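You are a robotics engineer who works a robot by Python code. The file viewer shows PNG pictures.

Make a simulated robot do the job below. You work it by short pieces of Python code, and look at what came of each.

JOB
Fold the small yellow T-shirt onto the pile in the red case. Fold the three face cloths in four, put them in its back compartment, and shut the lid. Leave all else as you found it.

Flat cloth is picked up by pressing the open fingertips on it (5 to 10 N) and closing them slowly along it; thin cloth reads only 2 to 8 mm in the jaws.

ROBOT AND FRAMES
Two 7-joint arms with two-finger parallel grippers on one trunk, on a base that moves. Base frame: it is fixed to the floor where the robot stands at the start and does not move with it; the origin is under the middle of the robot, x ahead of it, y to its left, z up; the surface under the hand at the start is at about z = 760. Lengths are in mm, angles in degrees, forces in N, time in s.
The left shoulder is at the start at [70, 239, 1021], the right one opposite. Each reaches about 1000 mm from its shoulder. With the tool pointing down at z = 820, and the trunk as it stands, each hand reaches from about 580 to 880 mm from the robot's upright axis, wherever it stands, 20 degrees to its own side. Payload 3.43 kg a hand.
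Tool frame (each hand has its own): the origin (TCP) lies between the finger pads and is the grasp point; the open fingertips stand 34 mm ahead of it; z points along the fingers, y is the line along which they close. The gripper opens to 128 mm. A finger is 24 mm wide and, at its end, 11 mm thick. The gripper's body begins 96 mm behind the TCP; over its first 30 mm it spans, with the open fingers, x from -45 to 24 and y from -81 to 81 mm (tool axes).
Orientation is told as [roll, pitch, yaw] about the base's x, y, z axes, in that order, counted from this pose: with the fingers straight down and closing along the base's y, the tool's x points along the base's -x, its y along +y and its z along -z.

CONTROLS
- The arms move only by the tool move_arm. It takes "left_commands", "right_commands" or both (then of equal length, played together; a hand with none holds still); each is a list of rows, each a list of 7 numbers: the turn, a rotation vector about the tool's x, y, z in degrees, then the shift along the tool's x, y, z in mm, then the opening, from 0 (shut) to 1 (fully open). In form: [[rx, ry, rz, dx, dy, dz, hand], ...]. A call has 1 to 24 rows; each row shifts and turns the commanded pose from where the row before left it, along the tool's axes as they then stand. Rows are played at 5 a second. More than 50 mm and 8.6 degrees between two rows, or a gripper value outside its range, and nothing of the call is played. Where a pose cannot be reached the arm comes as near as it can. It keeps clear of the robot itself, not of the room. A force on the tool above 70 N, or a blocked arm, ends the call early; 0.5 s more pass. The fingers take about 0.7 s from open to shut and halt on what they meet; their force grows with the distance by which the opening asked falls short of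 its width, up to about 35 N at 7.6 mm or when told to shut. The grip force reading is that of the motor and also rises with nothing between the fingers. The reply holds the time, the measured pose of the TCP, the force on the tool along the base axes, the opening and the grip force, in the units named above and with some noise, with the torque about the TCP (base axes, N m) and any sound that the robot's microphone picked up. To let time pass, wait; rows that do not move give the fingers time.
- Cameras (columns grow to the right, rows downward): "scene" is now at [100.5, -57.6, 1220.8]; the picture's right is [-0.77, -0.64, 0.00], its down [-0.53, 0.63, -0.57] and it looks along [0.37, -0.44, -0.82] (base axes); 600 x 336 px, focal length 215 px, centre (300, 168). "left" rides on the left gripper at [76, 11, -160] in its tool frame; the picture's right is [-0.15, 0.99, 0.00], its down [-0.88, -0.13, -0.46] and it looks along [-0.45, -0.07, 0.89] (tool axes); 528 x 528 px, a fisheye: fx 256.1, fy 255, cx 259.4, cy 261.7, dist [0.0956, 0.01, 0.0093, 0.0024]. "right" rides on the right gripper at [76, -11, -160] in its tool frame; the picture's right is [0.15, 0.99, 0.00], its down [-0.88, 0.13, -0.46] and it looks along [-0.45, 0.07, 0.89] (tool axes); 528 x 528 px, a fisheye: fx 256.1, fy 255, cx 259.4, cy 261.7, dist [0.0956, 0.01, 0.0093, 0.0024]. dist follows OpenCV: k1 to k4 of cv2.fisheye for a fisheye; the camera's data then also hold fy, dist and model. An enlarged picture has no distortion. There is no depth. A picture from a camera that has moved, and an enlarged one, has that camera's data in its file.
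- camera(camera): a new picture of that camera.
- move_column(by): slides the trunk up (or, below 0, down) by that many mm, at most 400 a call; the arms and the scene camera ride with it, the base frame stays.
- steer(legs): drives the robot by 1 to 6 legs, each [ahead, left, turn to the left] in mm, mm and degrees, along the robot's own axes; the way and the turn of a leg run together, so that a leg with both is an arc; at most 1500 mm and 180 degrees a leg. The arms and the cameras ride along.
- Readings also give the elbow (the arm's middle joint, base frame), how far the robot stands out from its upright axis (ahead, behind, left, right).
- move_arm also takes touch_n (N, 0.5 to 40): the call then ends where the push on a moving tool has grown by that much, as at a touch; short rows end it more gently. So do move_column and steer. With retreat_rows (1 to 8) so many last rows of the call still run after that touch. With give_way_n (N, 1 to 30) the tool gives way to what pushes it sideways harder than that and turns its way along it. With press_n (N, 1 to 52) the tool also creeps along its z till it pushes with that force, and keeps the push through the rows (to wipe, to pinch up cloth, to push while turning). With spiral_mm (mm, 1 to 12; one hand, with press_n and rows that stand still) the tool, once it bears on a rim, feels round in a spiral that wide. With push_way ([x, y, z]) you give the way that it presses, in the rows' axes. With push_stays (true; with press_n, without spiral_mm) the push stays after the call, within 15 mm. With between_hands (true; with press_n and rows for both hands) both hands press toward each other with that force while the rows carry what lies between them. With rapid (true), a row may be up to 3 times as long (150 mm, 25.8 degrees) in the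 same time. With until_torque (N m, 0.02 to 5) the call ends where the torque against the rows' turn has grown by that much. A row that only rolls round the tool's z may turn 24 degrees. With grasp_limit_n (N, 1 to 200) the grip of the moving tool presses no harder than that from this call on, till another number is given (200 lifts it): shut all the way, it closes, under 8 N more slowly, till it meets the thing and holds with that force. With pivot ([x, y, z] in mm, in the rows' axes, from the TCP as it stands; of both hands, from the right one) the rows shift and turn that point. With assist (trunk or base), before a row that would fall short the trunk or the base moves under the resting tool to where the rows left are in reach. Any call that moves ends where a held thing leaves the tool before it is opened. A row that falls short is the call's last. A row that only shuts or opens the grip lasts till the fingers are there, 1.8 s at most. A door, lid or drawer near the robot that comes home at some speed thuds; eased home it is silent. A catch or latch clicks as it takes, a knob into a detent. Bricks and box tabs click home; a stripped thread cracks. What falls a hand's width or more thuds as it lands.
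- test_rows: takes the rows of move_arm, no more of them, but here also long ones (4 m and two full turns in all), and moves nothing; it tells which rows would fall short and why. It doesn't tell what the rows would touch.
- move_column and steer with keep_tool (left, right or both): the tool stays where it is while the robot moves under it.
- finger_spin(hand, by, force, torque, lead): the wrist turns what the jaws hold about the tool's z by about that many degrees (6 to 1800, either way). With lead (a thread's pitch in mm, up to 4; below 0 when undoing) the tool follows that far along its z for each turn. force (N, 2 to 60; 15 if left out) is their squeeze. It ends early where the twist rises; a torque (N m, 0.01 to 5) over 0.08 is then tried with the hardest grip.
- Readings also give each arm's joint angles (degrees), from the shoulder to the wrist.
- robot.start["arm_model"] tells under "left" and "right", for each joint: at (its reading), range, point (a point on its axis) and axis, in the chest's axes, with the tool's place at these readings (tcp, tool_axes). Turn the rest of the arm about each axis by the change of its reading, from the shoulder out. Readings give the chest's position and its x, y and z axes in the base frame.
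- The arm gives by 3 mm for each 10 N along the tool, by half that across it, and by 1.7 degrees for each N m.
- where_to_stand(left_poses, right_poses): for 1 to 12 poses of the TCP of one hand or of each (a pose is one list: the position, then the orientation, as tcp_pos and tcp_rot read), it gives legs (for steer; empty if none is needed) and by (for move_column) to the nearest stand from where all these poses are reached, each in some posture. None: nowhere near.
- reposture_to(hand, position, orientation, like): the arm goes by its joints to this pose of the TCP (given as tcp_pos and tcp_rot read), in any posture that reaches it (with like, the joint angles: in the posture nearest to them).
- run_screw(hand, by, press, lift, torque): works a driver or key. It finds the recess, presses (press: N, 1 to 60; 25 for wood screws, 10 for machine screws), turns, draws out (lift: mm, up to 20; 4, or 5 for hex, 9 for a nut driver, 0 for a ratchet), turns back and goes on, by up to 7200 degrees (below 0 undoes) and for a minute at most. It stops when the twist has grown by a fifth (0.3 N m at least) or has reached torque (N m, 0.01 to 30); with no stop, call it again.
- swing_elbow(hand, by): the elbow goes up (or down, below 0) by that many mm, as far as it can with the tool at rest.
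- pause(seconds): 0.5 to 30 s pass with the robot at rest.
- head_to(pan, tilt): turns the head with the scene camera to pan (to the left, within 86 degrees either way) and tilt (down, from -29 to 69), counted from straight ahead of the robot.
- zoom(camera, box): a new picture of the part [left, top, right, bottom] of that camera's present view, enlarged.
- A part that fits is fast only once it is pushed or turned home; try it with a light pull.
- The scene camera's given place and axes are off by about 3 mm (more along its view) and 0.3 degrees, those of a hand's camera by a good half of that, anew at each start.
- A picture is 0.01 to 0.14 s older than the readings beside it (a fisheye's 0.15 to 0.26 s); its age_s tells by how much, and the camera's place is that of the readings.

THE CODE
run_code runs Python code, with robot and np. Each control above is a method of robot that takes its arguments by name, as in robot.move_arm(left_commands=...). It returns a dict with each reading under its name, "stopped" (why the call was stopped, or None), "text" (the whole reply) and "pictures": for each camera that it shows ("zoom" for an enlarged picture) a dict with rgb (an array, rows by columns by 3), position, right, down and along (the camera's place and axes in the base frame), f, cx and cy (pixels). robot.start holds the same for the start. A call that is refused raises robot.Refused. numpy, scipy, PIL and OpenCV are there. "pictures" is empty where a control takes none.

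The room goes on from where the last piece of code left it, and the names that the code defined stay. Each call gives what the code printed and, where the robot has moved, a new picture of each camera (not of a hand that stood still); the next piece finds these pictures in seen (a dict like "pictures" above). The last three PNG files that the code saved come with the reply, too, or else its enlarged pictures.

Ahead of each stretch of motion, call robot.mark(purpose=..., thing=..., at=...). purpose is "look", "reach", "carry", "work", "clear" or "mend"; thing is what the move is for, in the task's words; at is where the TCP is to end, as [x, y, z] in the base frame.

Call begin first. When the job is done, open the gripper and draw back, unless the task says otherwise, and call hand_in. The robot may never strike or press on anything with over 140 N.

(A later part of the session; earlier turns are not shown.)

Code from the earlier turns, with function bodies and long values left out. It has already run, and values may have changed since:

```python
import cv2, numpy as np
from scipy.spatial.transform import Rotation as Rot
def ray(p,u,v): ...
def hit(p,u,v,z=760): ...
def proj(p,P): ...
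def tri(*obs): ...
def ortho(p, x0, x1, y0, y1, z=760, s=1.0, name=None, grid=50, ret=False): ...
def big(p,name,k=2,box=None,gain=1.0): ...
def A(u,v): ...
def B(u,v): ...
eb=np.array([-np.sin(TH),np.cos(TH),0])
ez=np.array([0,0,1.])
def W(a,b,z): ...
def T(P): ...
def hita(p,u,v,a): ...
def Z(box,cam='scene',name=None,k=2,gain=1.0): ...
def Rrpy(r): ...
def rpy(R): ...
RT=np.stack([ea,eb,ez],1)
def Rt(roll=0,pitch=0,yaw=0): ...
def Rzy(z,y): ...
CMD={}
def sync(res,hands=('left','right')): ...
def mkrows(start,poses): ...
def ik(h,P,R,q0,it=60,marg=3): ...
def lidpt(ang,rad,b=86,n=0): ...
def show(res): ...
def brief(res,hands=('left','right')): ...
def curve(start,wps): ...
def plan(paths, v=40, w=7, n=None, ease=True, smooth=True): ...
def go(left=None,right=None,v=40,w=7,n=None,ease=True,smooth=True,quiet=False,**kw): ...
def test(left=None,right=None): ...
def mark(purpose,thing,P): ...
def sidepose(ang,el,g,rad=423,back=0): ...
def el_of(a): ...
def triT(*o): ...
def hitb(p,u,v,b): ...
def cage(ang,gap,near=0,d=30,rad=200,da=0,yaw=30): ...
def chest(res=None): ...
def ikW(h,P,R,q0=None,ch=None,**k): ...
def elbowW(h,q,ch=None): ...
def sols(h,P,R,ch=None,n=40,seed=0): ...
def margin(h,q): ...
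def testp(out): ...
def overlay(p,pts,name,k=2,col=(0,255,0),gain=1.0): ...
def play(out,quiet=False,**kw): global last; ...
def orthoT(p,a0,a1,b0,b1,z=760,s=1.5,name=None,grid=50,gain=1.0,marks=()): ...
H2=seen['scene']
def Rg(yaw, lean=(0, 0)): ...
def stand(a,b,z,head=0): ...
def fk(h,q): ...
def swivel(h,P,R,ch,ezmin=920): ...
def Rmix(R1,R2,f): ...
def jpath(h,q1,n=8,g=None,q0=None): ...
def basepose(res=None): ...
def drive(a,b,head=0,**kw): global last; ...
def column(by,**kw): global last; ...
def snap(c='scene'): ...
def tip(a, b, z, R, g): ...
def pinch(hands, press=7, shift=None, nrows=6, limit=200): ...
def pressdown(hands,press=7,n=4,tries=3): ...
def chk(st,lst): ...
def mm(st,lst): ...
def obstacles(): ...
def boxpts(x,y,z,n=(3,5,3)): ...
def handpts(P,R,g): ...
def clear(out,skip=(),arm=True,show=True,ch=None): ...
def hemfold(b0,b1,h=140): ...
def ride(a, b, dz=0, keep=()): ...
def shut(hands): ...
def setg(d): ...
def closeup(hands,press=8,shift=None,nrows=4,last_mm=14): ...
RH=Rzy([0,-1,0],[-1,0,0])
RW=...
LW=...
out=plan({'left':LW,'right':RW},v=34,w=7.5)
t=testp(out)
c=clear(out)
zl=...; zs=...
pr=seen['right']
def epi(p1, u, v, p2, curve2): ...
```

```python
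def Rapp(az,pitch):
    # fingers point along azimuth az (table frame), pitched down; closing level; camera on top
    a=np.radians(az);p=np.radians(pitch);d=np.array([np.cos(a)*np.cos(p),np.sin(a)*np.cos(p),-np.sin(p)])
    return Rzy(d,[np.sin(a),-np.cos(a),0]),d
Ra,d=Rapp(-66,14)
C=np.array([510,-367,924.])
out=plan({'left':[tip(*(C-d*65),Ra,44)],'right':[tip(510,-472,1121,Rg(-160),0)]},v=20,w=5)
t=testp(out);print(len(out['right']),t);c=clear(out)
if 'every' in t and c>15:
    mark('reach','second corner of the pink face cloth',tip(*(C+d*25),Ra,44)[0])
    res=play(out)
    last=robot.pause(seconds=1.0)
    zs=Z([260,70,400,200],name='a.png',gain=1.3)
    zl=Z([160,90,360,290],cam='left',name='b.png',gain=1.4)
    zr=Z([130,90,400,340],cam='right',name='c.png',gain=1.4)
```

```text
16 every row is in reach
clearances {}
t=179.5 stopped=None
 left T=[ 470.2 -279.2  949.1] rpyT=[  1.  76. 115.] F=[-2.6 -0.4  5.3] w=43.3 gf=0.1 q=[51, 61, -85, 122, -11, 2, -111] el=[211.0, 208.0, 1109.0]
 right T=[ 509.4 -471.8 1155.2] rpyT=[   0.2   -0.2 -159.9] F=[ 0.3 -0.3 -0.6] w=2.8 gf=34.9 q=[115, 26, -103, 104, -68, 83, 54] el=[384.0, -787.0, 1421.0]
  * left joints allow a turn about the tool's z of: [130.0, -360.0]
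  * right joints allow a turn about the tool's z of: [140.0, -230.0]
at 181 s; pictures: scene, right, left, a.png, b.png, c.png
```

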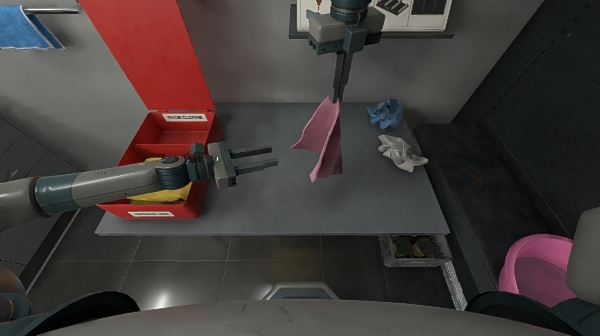

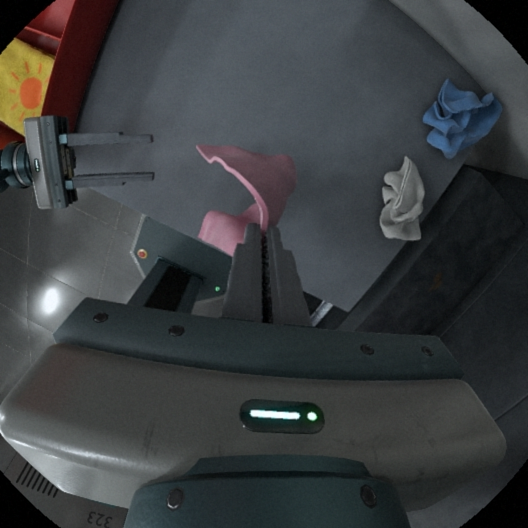

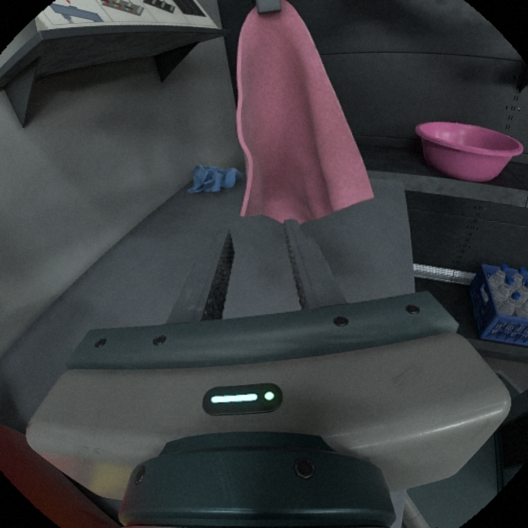

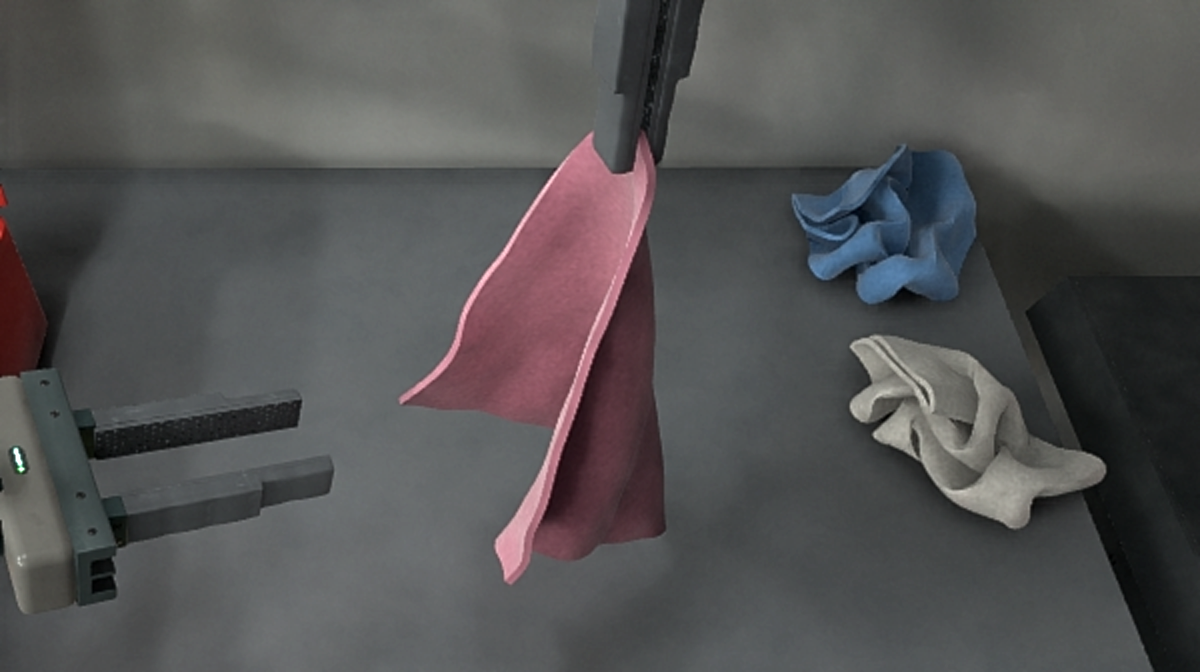

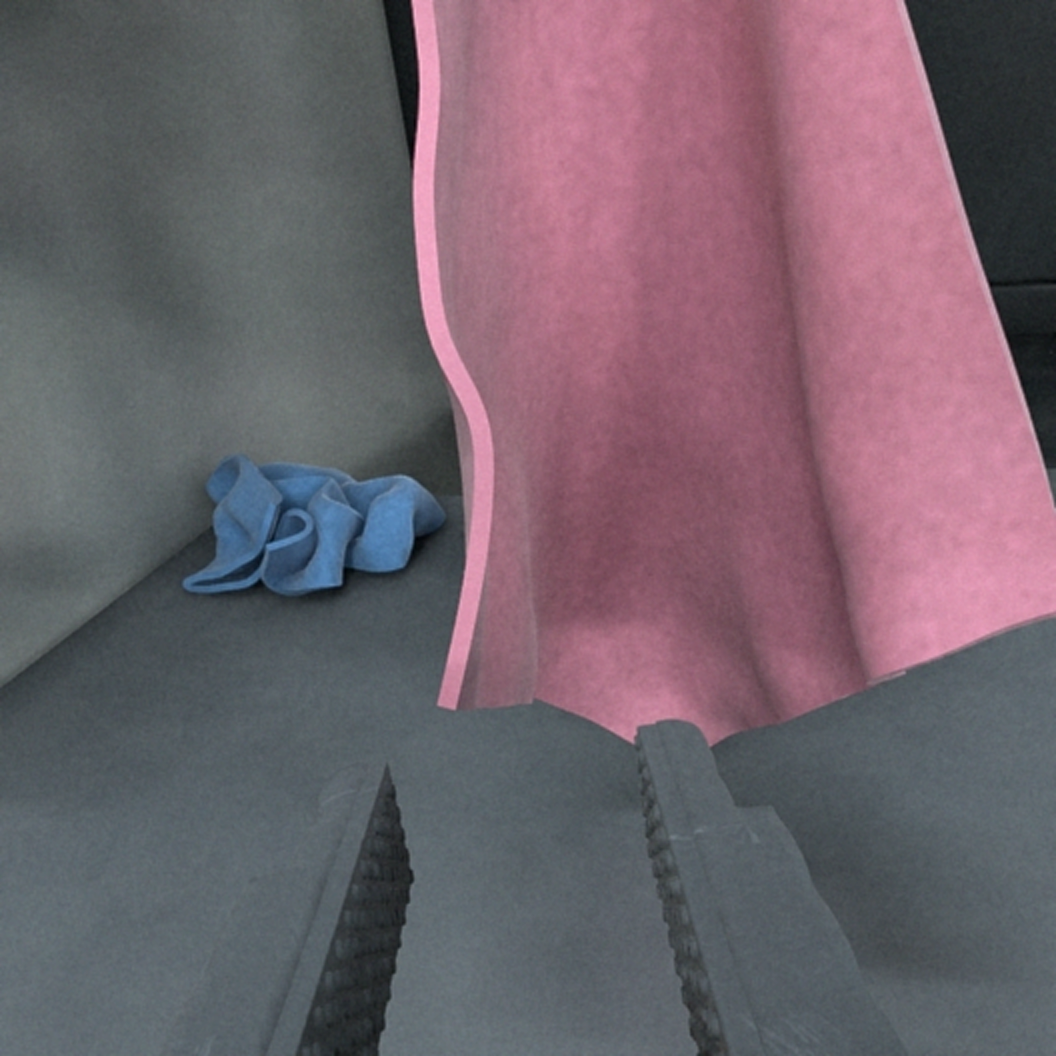

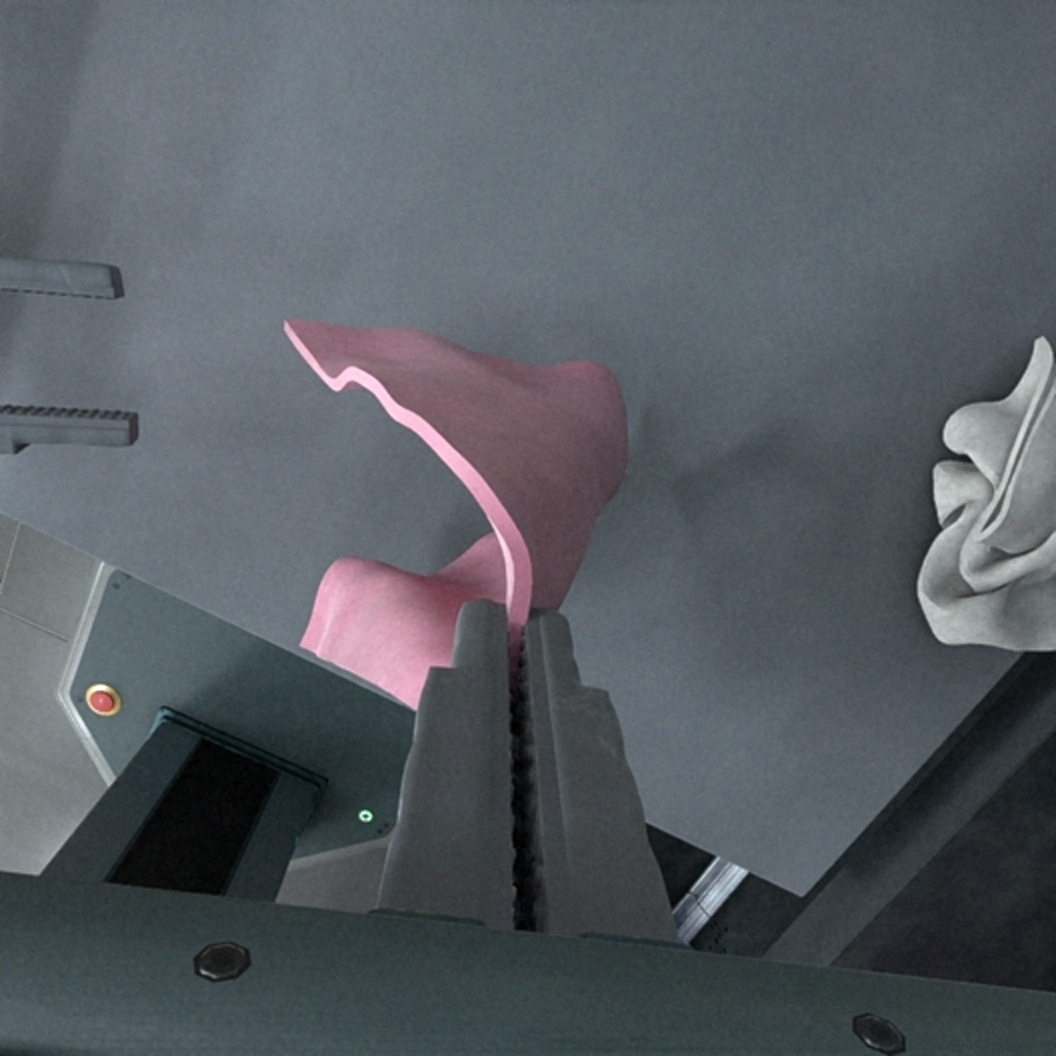

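```python
print(triT((zs,402,401),(zl,448,708),(zr,287,323)), triT((zs,457,345),(zl,483,450),(zr,337,385)))
for i in range(3):
    p=Z([160,90,360,290],cam='left');m=(p['rgb'][...,0].astype(int)-p['rgb'][...,1]>25)[:, :520]
    ys,xs=np.nonzero(m);print(xs[ys>ys.max()-4].mean(),ys.max())
```

```text
(array([ 525.8, -361.4,  926.2]), [1.4, 1.0, 0.9]) (array([ 523.3, -394.9,  974.7]), [4.0, 3.2, 1.9])
450.0 708
449.6326530612245 708
449.68 708
at 181 s; pictures: 262_zoom.png, 263_zoom.png, 264_zoom.png
```

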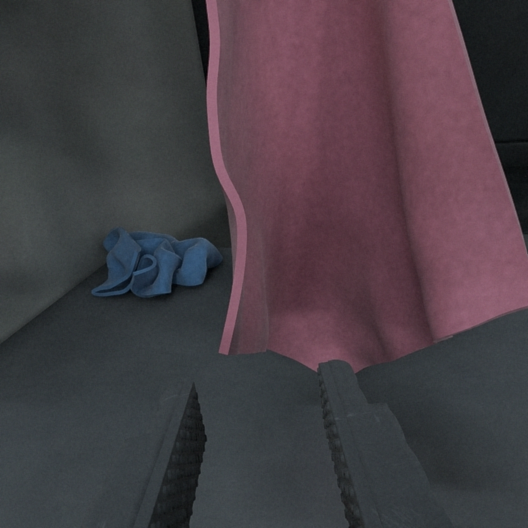

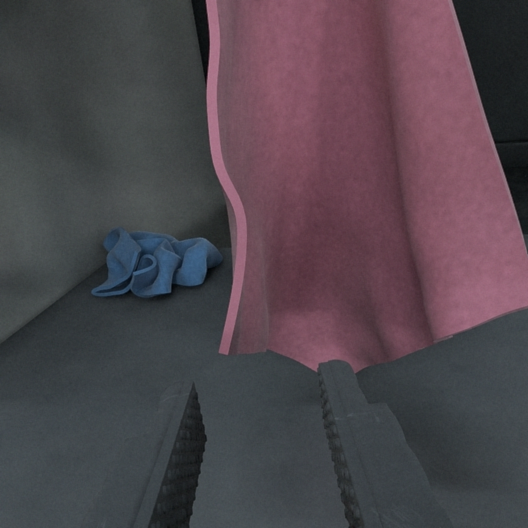

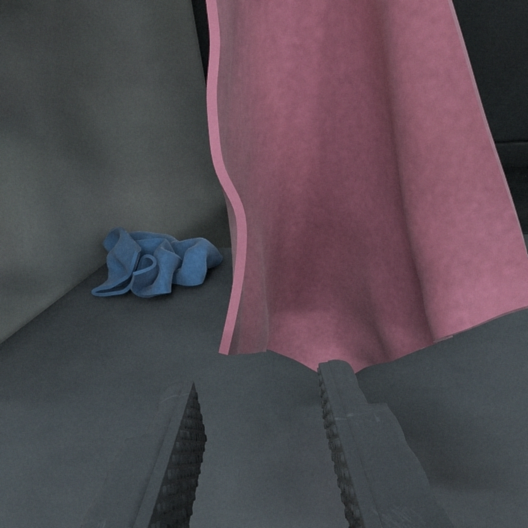

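```python
Ra,d=Rapp(-72,11)
G=np.array([532,-390,929.])
out=plan({'left':[tip(*(G-d*45),Ra,40),tip(*G,Ra,30)]},v=18,w=5)
t=testp(out);print(t);c=clear(out)
if 'every' in t and c>15:
    res=play(out)
    shut(['left'])
    zs=Z([260,70,400,200],name='a.png',gain=1.3)
    zl=Z([180,130,340,290],cam='left',name='b.png',gain=1.4)
```

```text
every row is in reach
clearances {}
t=182.7 stopped=None
 left T=[ 521.6 -358.3  936.9] rpyT=[  0.2  79.  108.2] F=[-2.5 -0.   4.6] w=31.4 gf=0.1 q=[55, 47, -87, 109, -13, 7, -109] el=[282.0, 142.0, 1077.0]
  * left joints allow a turn about the tool's z of: [120.0, -360.0]
{'left': (3.1, 35.3)}
at 185 s; pictures: scene, left, a.png, b.png
```

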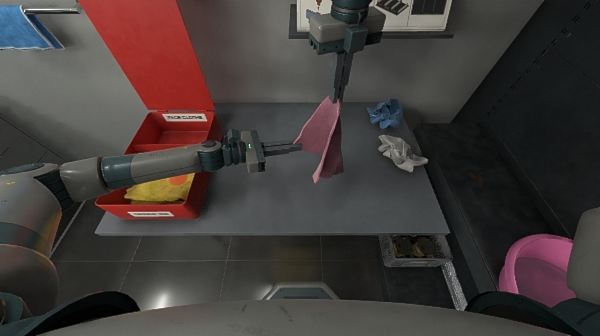

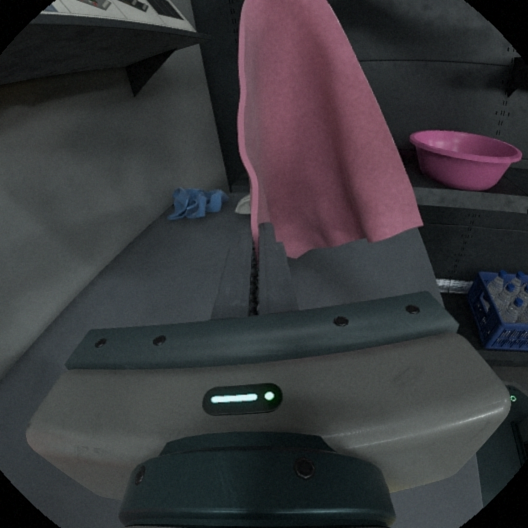

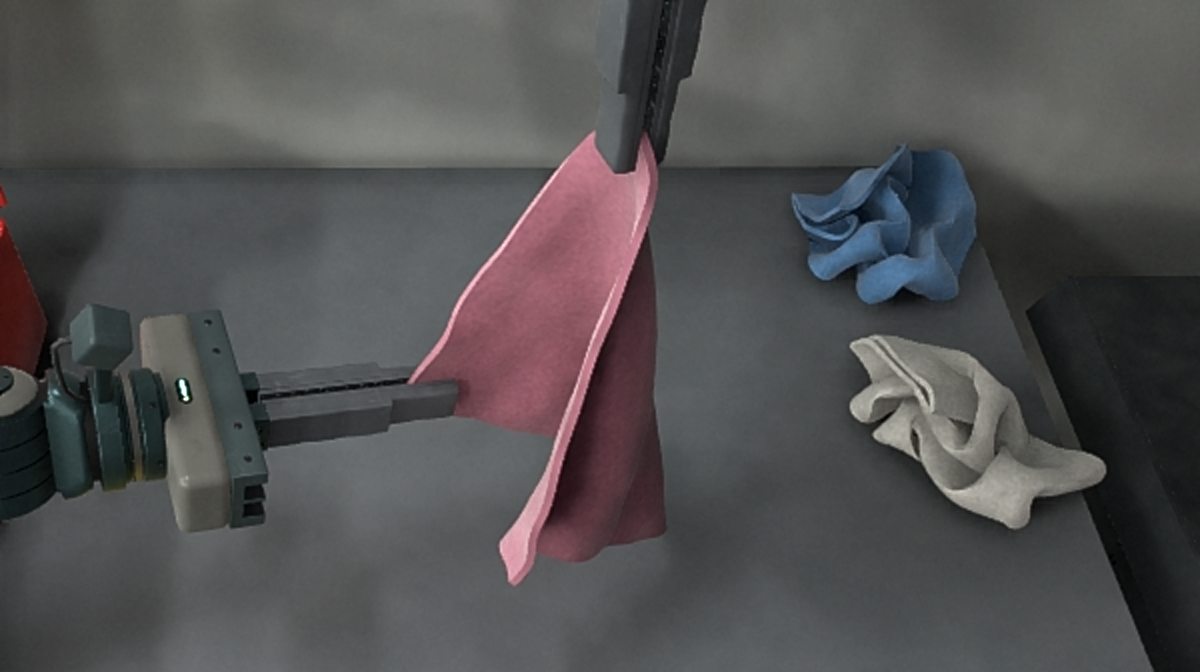

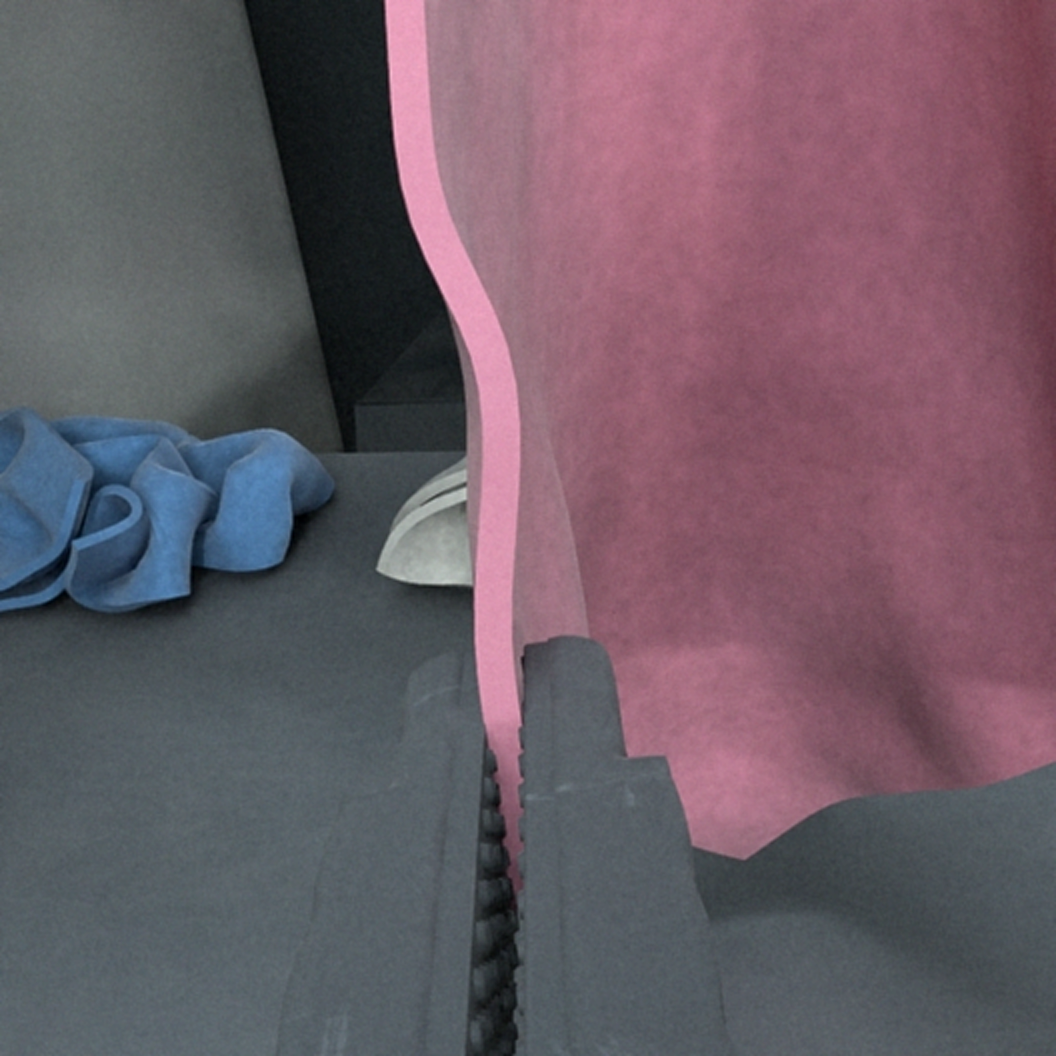

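```python
def tipof(h): return T(CMD[h][0]+CMD[h][1][:,2]*34)
def level(mid,sep,RL,RR,n=4,dirn=(0,1,0)):
    l0,r0=tipof('left'),tipof('right');m0=(l0+r0)/2;d0=l0-r0;s0=np.linalg.norm(d0);d0/=s0;d1=np.array(dirn,float);L=[];R_=[]
    for f in np.linspace(0,1,n+1)[1:]:
        d=d0*(1-f)+d1*f;d/=np.linalg.norm(d);m=m0+(np.array(mid)-m0)*f;s=s0+(sep-s0)*f-8*np.sin(np.pi*f)
        L.append(tip(*(m+d*s/2),Rmix(CMD['left'][1],RL,f),0));R_.append(tip(*(m-d*s/2),Rmix(CMD['right'][1],RR,f),0))
    return L,R_
L,R_=level((450,-385,1025),208,Rg(90,(0,-27)),Rg(-90,(0,30)))
out=plan({'left':L,'right':R_},v=25,w=6.5)
t=testp(out);print(len(out['left']),t);c=clear(out)
if 'every' in t and c>15:
    mark('work','pink face cloth',L[-1][0])
    res=play(out)
    zs=Z([210,90,390,230],name='a.png',gain=1.3)
```

```text
13 every row is in reach
clearances {}
t=188.4 stopped=None
 left T=[ 450.  -266.  1056.3] rpyT=[ 0.  26.9 90. ] F=[-0.8  0.6  1. ] w=2.9 gf=35.1 q=[131, 34, -145, 124, -51, 26, -40] el=[316.0, 72.0, 1479.0]
 right T=[ 449.2 -507.1 1055.5] rpyT=[ -0.5  30.  -90.3] F=[1.6 0.2 1.4] w=2.8 gf=35.2 q=[94, 50, -95, 124, -79, 59, -20] el=[318.0, -937.0, 1279.0]
  * left joints allow a turn about the tool's z of: [150.0, -210.0]
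  * right joints allow a turn about the tool's z of: [220.0, -150.0]
at 189 s; pictures: scene, right, left, a.png
```

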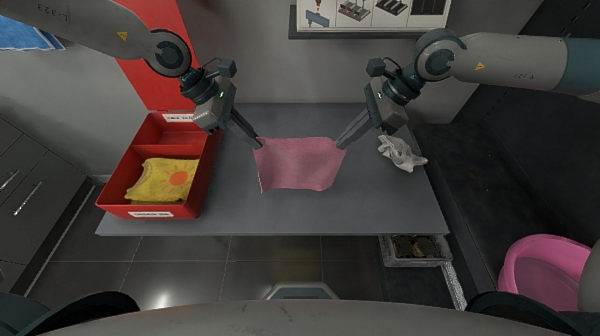

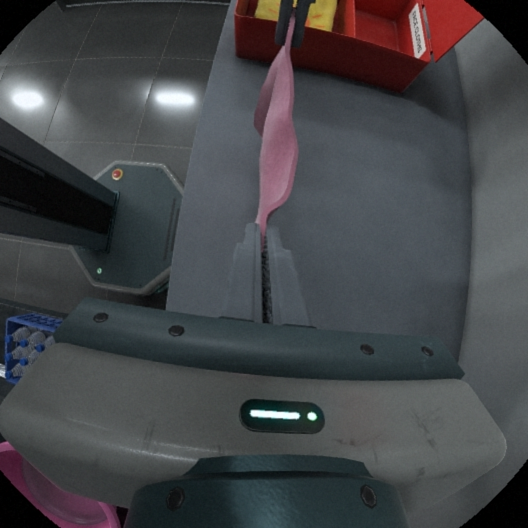

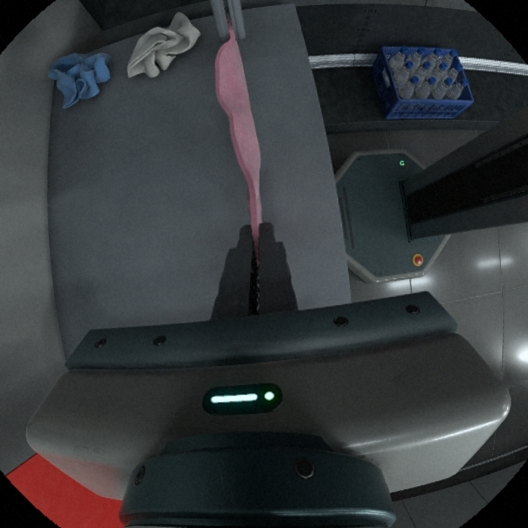

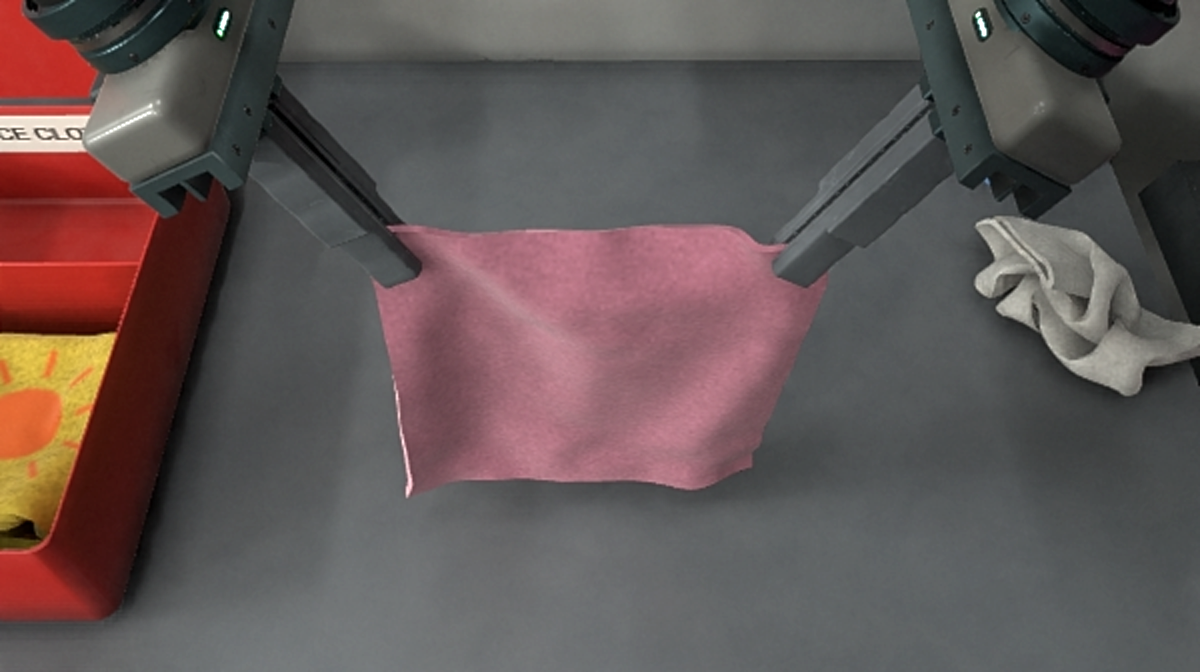

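```python
print(hita(zs,560,482,450),hita(zs,390,226,450),hita(zs,375,281,450),hita(zs,828,275,450))
def pair(a,z,la=0,bc=-385,sep=211,ll=27,lr=32,g=0):
    X=Rot.from_rotvec(eb*np.radians(-la)).as_matrix()
    return tip(a,bc+sep/2,z,X@Rg(90,(0,-ll)),g),tip(a,bc-sep/2,z,X@Rg(-90,(0,lr)),g)
print(RT.T@pair(0,0,20)[0][1][:,2])
ps=[pair(478,992),pair(550,940,-4),pair(615,882,-6),pair(655,845,-6)]
out=plan({'left':[p[0] for p in ps],'right':[p[1] for p in ps]},v=22,w=6)
t=testp(out);print(len(out['left']),t);c=clear(out)
if 'every' in t and c>15:
    res=play(out)
    zs=Z([220,110,380,220],name='a.png',gain=1.3)
    orthoT(zs,400,760,-560,-200,z=764,s=2.8,name='b.png',grid=25,gain=1.2)
```

```text
[ 450.  -360.1  784.2] [ 450.  -280.5 1059.3] [ 450.  -264.8 1015. ] [ 450.  -515.9 1019.1]
[ 0.3 -0.5 -0.8]
14 every row is in reach
clearances {('right', 'shelf'): (38, 13)}
t=194.3 stopped=None
 left T=[ 658.4 -263.7  876.3] rpyT=[ 6.9 26.8 93. ] F=[-1.2  1.   1.7] w=2.9 gf=35.0 q=[88, 26, -117, 67, -50, 54, -65] el=[419.0, 13.0, 1232.0]
 right T=[ 656.9 -509.3  874. ] rpyT=[ -7.   31.8 -93.4] F=[0.9 0.8 0.9] w=2.8 gf=35.1 q=[76, 29, -94, 67, -65, 63, -62] el=[398.0, -811.0, 1163.0]
  * left joints allow a turn about the tool's z of: [110.0, -250.0]
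  * right joints allow a turn about the tool's z of: [260.0, -110.0]
at 194 s; pictures: scene, right, left, a.png, b.png
```

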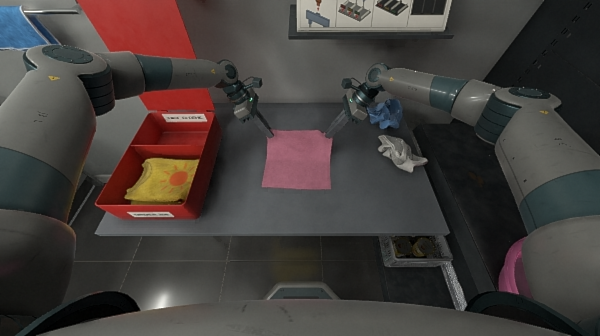

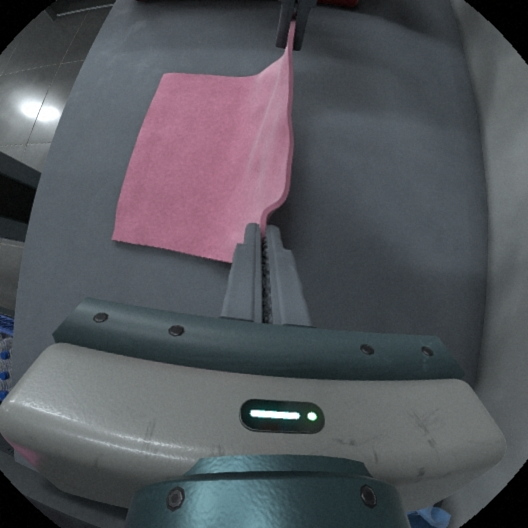

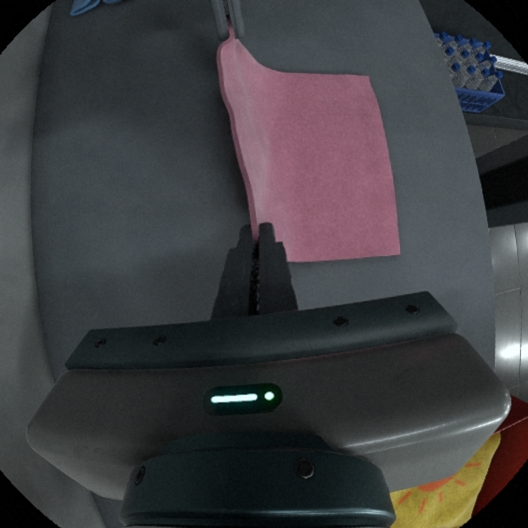

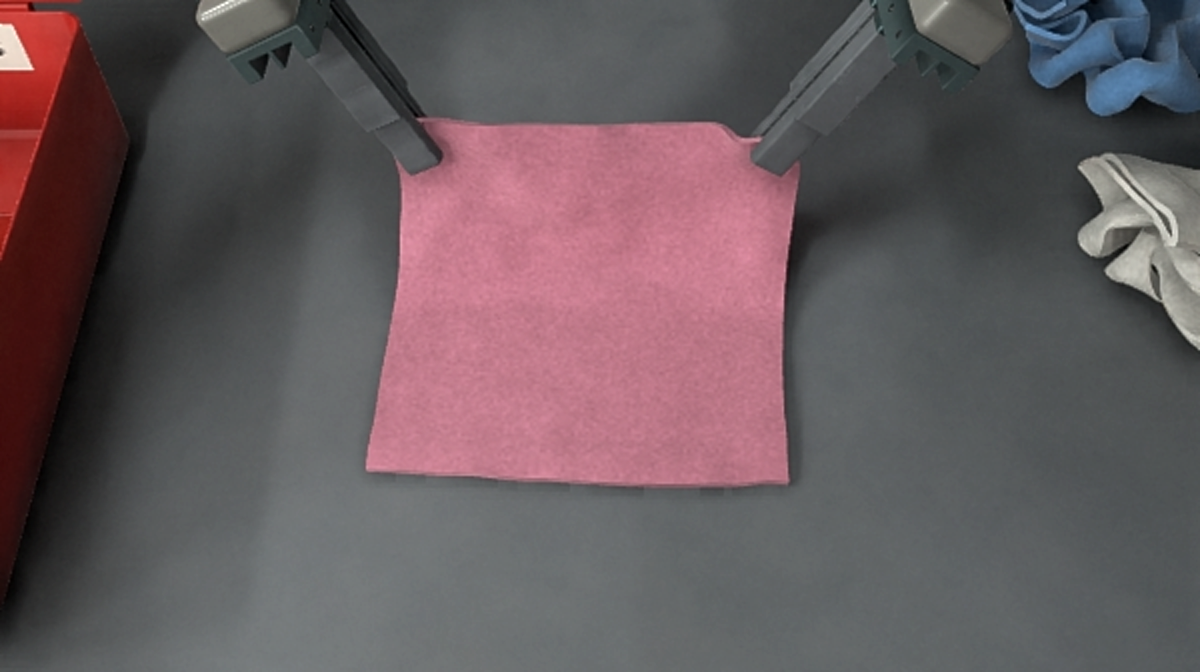

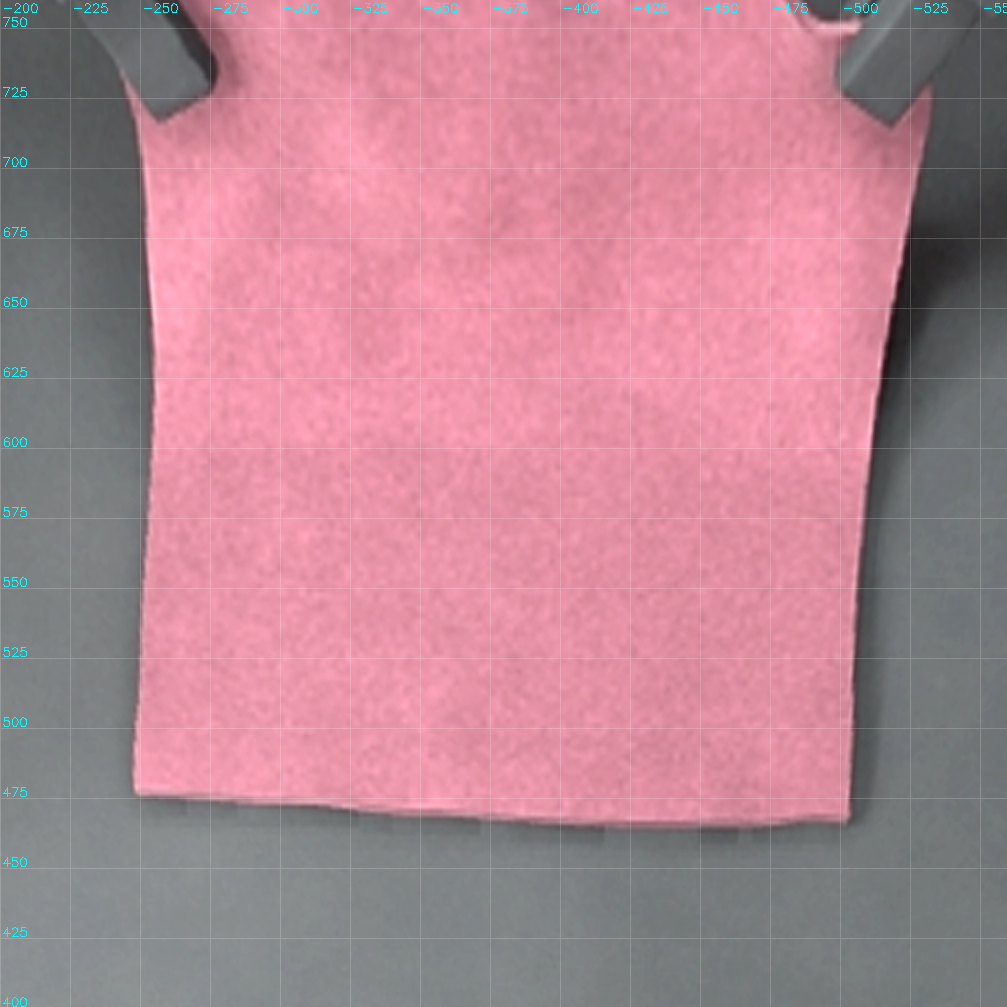

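```python
def hp(h,a,b,z,la,ls,yaw=0,g=0):
    X=Rot.from_rotvec(ez*np.radians(yaw)).as_matrix()@Rot.from_rotvec(eb*np.radians(-la)).as_matrix()
    return tip(a,b,z,X@(Rg(90,(0,-ls)) if h=='left' else Rg(-90,(0,ls))),g)
def backfold(Lend,Rend,yaw,laE=48,ll=27,lr=32):
    l0,r0=tipof('left'),tipof('right');L=[];R_=[]
    for f,z,la in ((0.35,860,8),(0.68,846,25),(0.9,815,40),(1,782,laE)):
        l=l0[:2]+(np.array(Lend)-l0[:2])*f;r_=r0[:2]+(np.array(Rend)-r0[:2])*f
        L.append(hp('left',*l,z,la,ll,yaw*f));R_.append(hp('right',*r_,z,la,lr,yaw*f))
    return L,R_
L,R_=backfold((504,-267),(489,-477),-2)
out=plan({'left':L,'right':R_},v=22,w=6)
t=testp(out);print(len(out['left']),t);c=clear(out)
if 'every' in t and c>12:
    res=play(out)
    zs=Z([220,120,380,220],name='a.png',gain=1.3)
    orthoT(zs,400,660,-560,-200,z=768,s=2.8,name='b.png',grid=25,gain=1.0)
```

```text
12 every row is in reach
clearances {('left', 'table'): (25, 11), ('right', 'rack'): (8, 10), ('right', 'table'): (19, 11)}
at 194 s; pictures: scene
```

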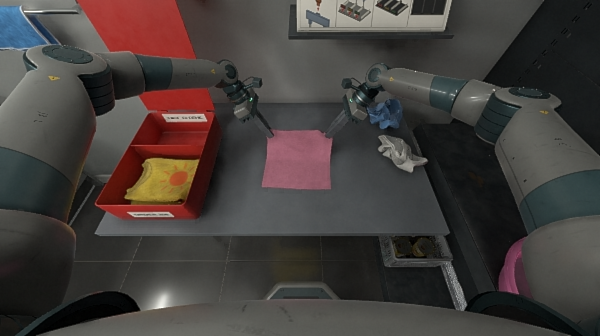

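```python
sc2=seen['scene']
for z in (760,800,840,880): print(z,'basin H2',T(hit(H2,376,163,z)),T(hit(H2,339,161,z)),T(hit(H2,414,170,z)),' now',T(hit(sc2,507,262,z)),T(hit(sc2,545,235,z)))
q=np.array(last['right_joint angles'])
for p in out['right']:
    q,e=ikW('right',p[0],p[1],q);print(np.round(q),elbowW('right',q),round(e,1))
```

```text
760 basin H2 [   95.1 -1311.6   760. ] [  302.2 -1260.1   760. ] [ -104.  -1289.6   760. ]  now [  215.9 -1015.4   760. ] [  297.1 -1183.5   760. ]
800 basin H2 [   94.5 -1213.7   800. ] [  285.2 -1166.3   800. ] [  -88.8 -1193.4   800. ]  now [ 208.2 -979.4  800. ] [  284.7 -1137.9   800. ]
840 basin H2 [   93.9 -1115.8   840. ] [  268.2 -1072.5   840. ] [  -73.6 -1097.3   840. ]  now [ 200.4 -943.5  840. ] [  272.3 -1092.3   840. ]
880 basin H2 [   93.4 -1017.9   880. ] [ 251.2 -978.7  880. ] [  -58.4 -1001.1   880. ]  now [ 192.7 -907.5  880. ] [  259.9 -1046.7   880. ]
[ 76.  31. -94.  72. -67.  59. -59.] [ 393.8 -823.1 1166.1] 0.0
[ 77.  35. -96.  82. -73.  53. -54.] [ 380.9 -849.2 1174.8] 0.0
[ 78.  39. -98.  90. -79.  47. -48.] [ 369.  -869.7 1182.3] 0.1
[  79.   41. -101.   98.  -89.   42.  -40.] [ 358.  -886.3 1188.1] 0.1
[  79.   44. -104.  106. -102.   37.  -29.] [ 347.  -900.  1189.2] 0.2
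[  77.   46. -104.  112. -119.   36.  -18.] [ 334.6 -911.4 1178.8] 0.1
[  72.   47. -102.  117. -135.   37.   -9.] [ 318.8 -920.9 1156.6] 0.0
[  66.   49.  -99.  121. -150.   40.   -3.] [ 300.1 -927.5 1127.5] 0.0
[  44.   49.  -78.  123. -156.   46.  -15.] [ 241.2 -928.4 1044.8] 0.0
[  25.   45.  -58.  124. -160.   49.  -29.] [ 172.3 -908.2  970.9] 0.0
[   8.   36.  -40.  123. -159.   49.  -48.] [  95.5 -862.2  907. ] 0.0
[   3.   33.  -35.  122. -159.   48.  -55.] [  67.9 -841.6  889.7] 0.0
at 194 s; pictures: none, as the robot has not moved
```

```python
def elbows(out):
    o={}
    for h in out:
        q=np.array(last[h+'_joint angles']);E=[]
        for p in out[h]:
            q,e=ikW(h,p[0],p[1],q);E.append(np.r_[elbowW(h,q),q[4],margin(h,q),e])
        E=np.array(E);o[h]=E[E[:,2].argmin()]
    return o
for laE,ll,lr in ((30,27,32),(36,27,32),(36,18,20),(42,10,12),(34,20,24)):
    l0,r0=tipof('left'),tipof('right');L=[];R_=[]
    for f,z,la in ((0.35,860,.15),(0.68,846,.5),(0.9,815,.85),(1,780,1)):
        l=l0[:2]+(np.array((504,-267))-l0[:2])*f;r_=r0[:2]+(np.array((489,-477))-r0[:2])*f
        L.append(hp('left',*l,z,la*laE,27+(ll-27)*f,-2*f));R_.append(hp('right',*r_,z,la*laE,32+(lr-32)*f,-2*f))
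    out=plan({'left':L,'right':R_},v=22,w=6);print(laE,ll,lr,elbows(out))
```

```text
30 27 32 {'left': array([ 315.3,  149.5, 1146.7, -158.5,    5.5,    0. ]), 'right': array([ 281.1, -923.9, 1086.9, -157.6,    6.4,    0.2])}
36 27 32 {'left': array([ 246.8,  164.4, 1061.9, -158.7,    5.3,    0.4]), 'right': array([ 211.2, -920.8, 1008.7, -158.9,    5.1,    0. ])}
36 18 20 {'left': array([ 237.2,  137.1, 1015.3, -160.6,    3.4,    0.1]), 'right': array([ 151.2, -835.8,  906.2, -160.9,    3.1,    7.7])}
42 10 12 {'left': array([ 208. ,  126.1,  981.3, -159.3,    4.7,   51.4]), 'right': array([ 302. , -867.2, 1037.7, -156.9,    7.1,   59.5])}
34 20 24 {'left': array([ 289.5,  145.3, 1087. , -160.6,    3.4,    0. ]), 'right': array([ 227.5, -898. ,  996. , -159.9,    4.1,    0.1])}
at 194 s; pictures: none, as the robot has not moved
```

```python
def backfold(Lend,Rend,yaw,laE=30,ll=27,lr=32,top=860):
    l0,r0=tipof('left'),tipof('right');L=[];R_=[]
    for f,z,la in ((0.35,top,.15),(0.68,top-14,.5),(0.9,top-45,.85),(1,781,1)):
        l=l0[:2]+(np.array(Lend)-l0[:2])*f;r_=r0[:2]+(np.array(Rend)-r0[:2])*f
        L.append(hp('left',*l,z,la*laE,ll,yaw*f));R_.append(hp('right',*r_,z,la*laE,lr,yaw*f))
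    return L,R_
L,R_=backfold((504,-267),(489,-477),-2)
out=plan({'left':L,'right':R_},v=22,w=6)
t=testp(out);print(len(out['left']),t);c=clear(out)
if 'every' in t and c>12:
    res=play(out)
    zs=Z([220,120,380,220],name='a.png',gain=1.3)
    orthoT(zs,400,660,-560,-200,z=768,s=2.8,name='b.png',grid=25,gain=1.0)
```

```text
12 every row is in reach
clearances {}
t=197.4 stopped=None
 left T=[ 489.3 -250.6  808.7] rpyT=[-32.9  23.3  73.7] F=[-1.4 -1.   1.7] w=2.9 gf=34.7 q=[69, 49, -110, 119, -156, 37, 2] el=[303.0, 154.0, 1140.0]
 right T=[ 472.7 -495.6  807. ] rpyT=[ 34.1  27.3 -74.7] F=[1.3 0.1 1.9] w=2.8 gf=35.1 q=[56, 48, -96, 121, -157, 41, -2] el=[274.0, -927.0, 1082.0]
  * left joints allow a turn about the tool's z of: [190.0, -270.0]
  * right joints allow a turn about the tool's z of: [260.0, -180.0]
at 197 s; pictures: scene, right, left, a.png, b.png
```

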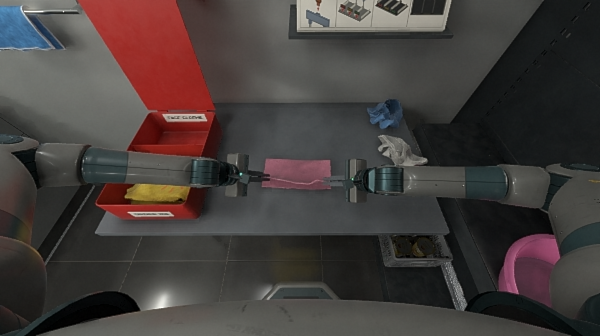

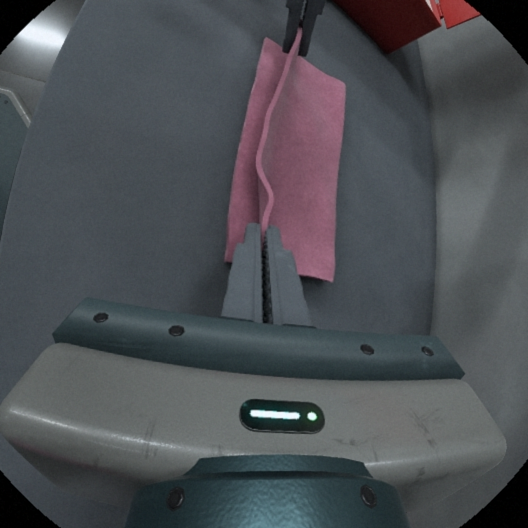

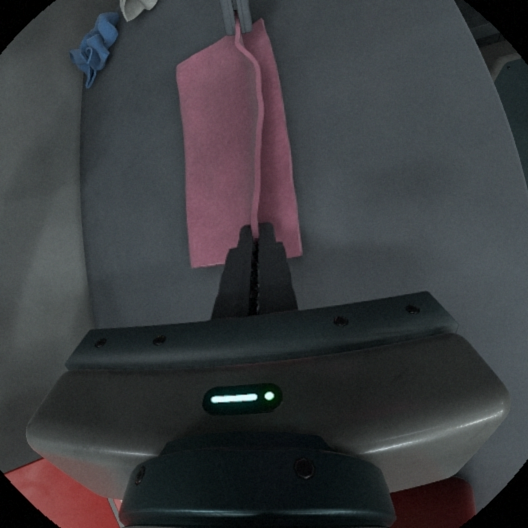

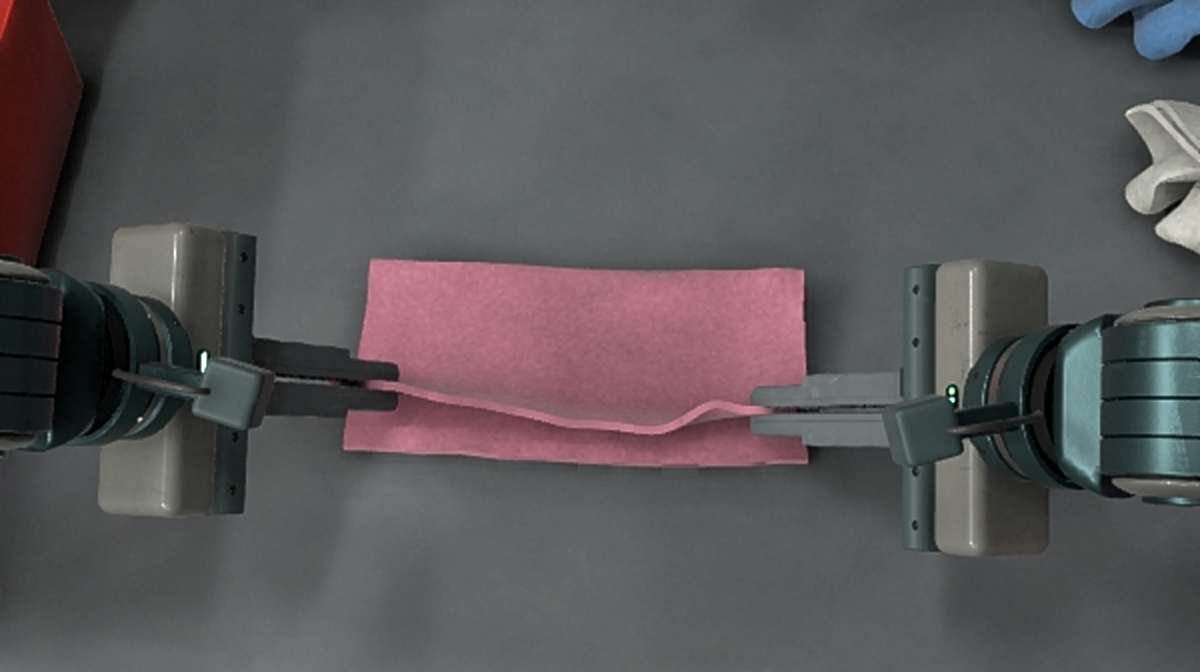

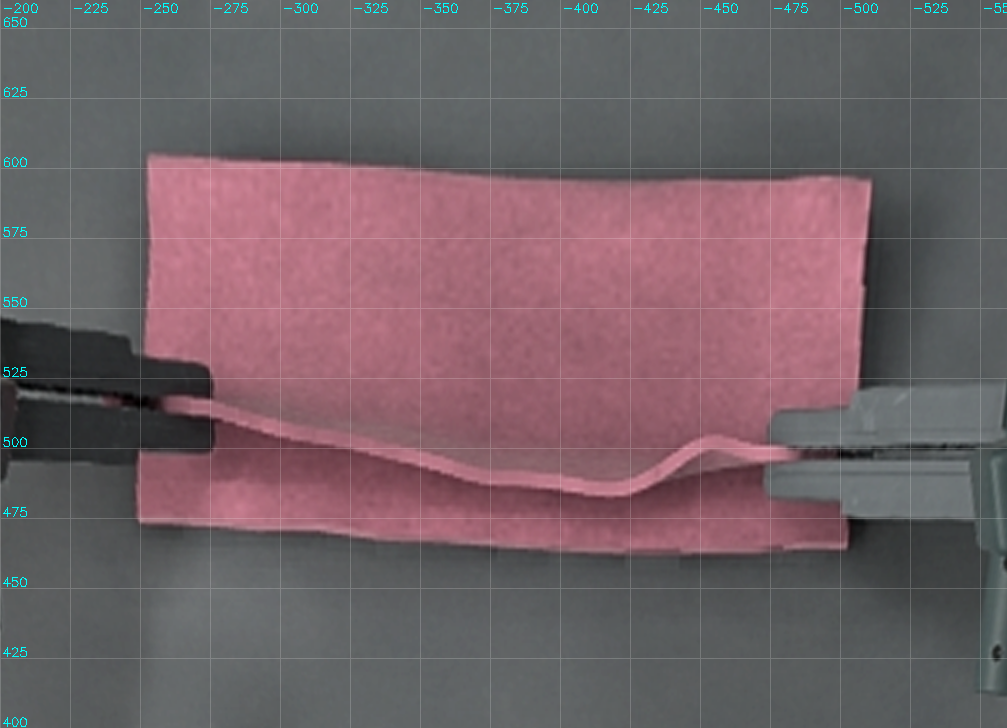

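```python
def shiftp(h,d,g=None): return (CMD[h][0]+W(*d),CMD[h][1],CMD[h][2] if g is None else g/128)
res=go(left=[shiftp('left',(-4,0,-1))],right=[shiftp('right',(-4,0,-1))],n=1,quiet=True)
mark('clear','pink face cloth',W(480,-230,850))
setg({'left':16,'right':16})
out=plan({'left':[shiftp('left',(-22,18,4),20),hp('left',470,-215,815,18,20,0,30)],'right':[shiftp('right',(-22,-18,4),20),hp('right',455,-530,815,18,22,0,30)]},v=18,w=5)
t=testp(out);print(t);c=clear(out)
if 'every' in t and c>12:
    res=play(out)
    zs=Z([220,120,380,220],name='a.png',gain=1.3)
    orthoT(zs,400,660,-560,-200,z=768,s=2.8,name='b.png',grid=25,gain=1.0)
```

```text
every row is in reach
clearances {}
t=201.0 stopped=None
 left T=[ 459.9 -203.6  845.6] rpyT=[-19.2  19.   83.6] F=[-1.   0.4  1.1] w=28.7 gf=0.1 q=[77, 54, -111, 125, -132, 48, -6] el=[294.0, 176.0, 1185.0]
 right T=[ 445.6 -542.8  844.4] rpyT=[ 19.4  21.  -82.6] F=[1.  0.4 1.4] w=28.8 gf=0.1 q=[66, 52, -97, 127, -133, 54, -9] el=[280.0, -947.0, 1135.0]
  * left joints allow a turn about the tool's z of: [200.0, -250.0]
  * right joints allow a turn about the tool's z of: [250.0, -210.0]
at 201 s; pictures: scene, right, left, a.png, b.png
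```

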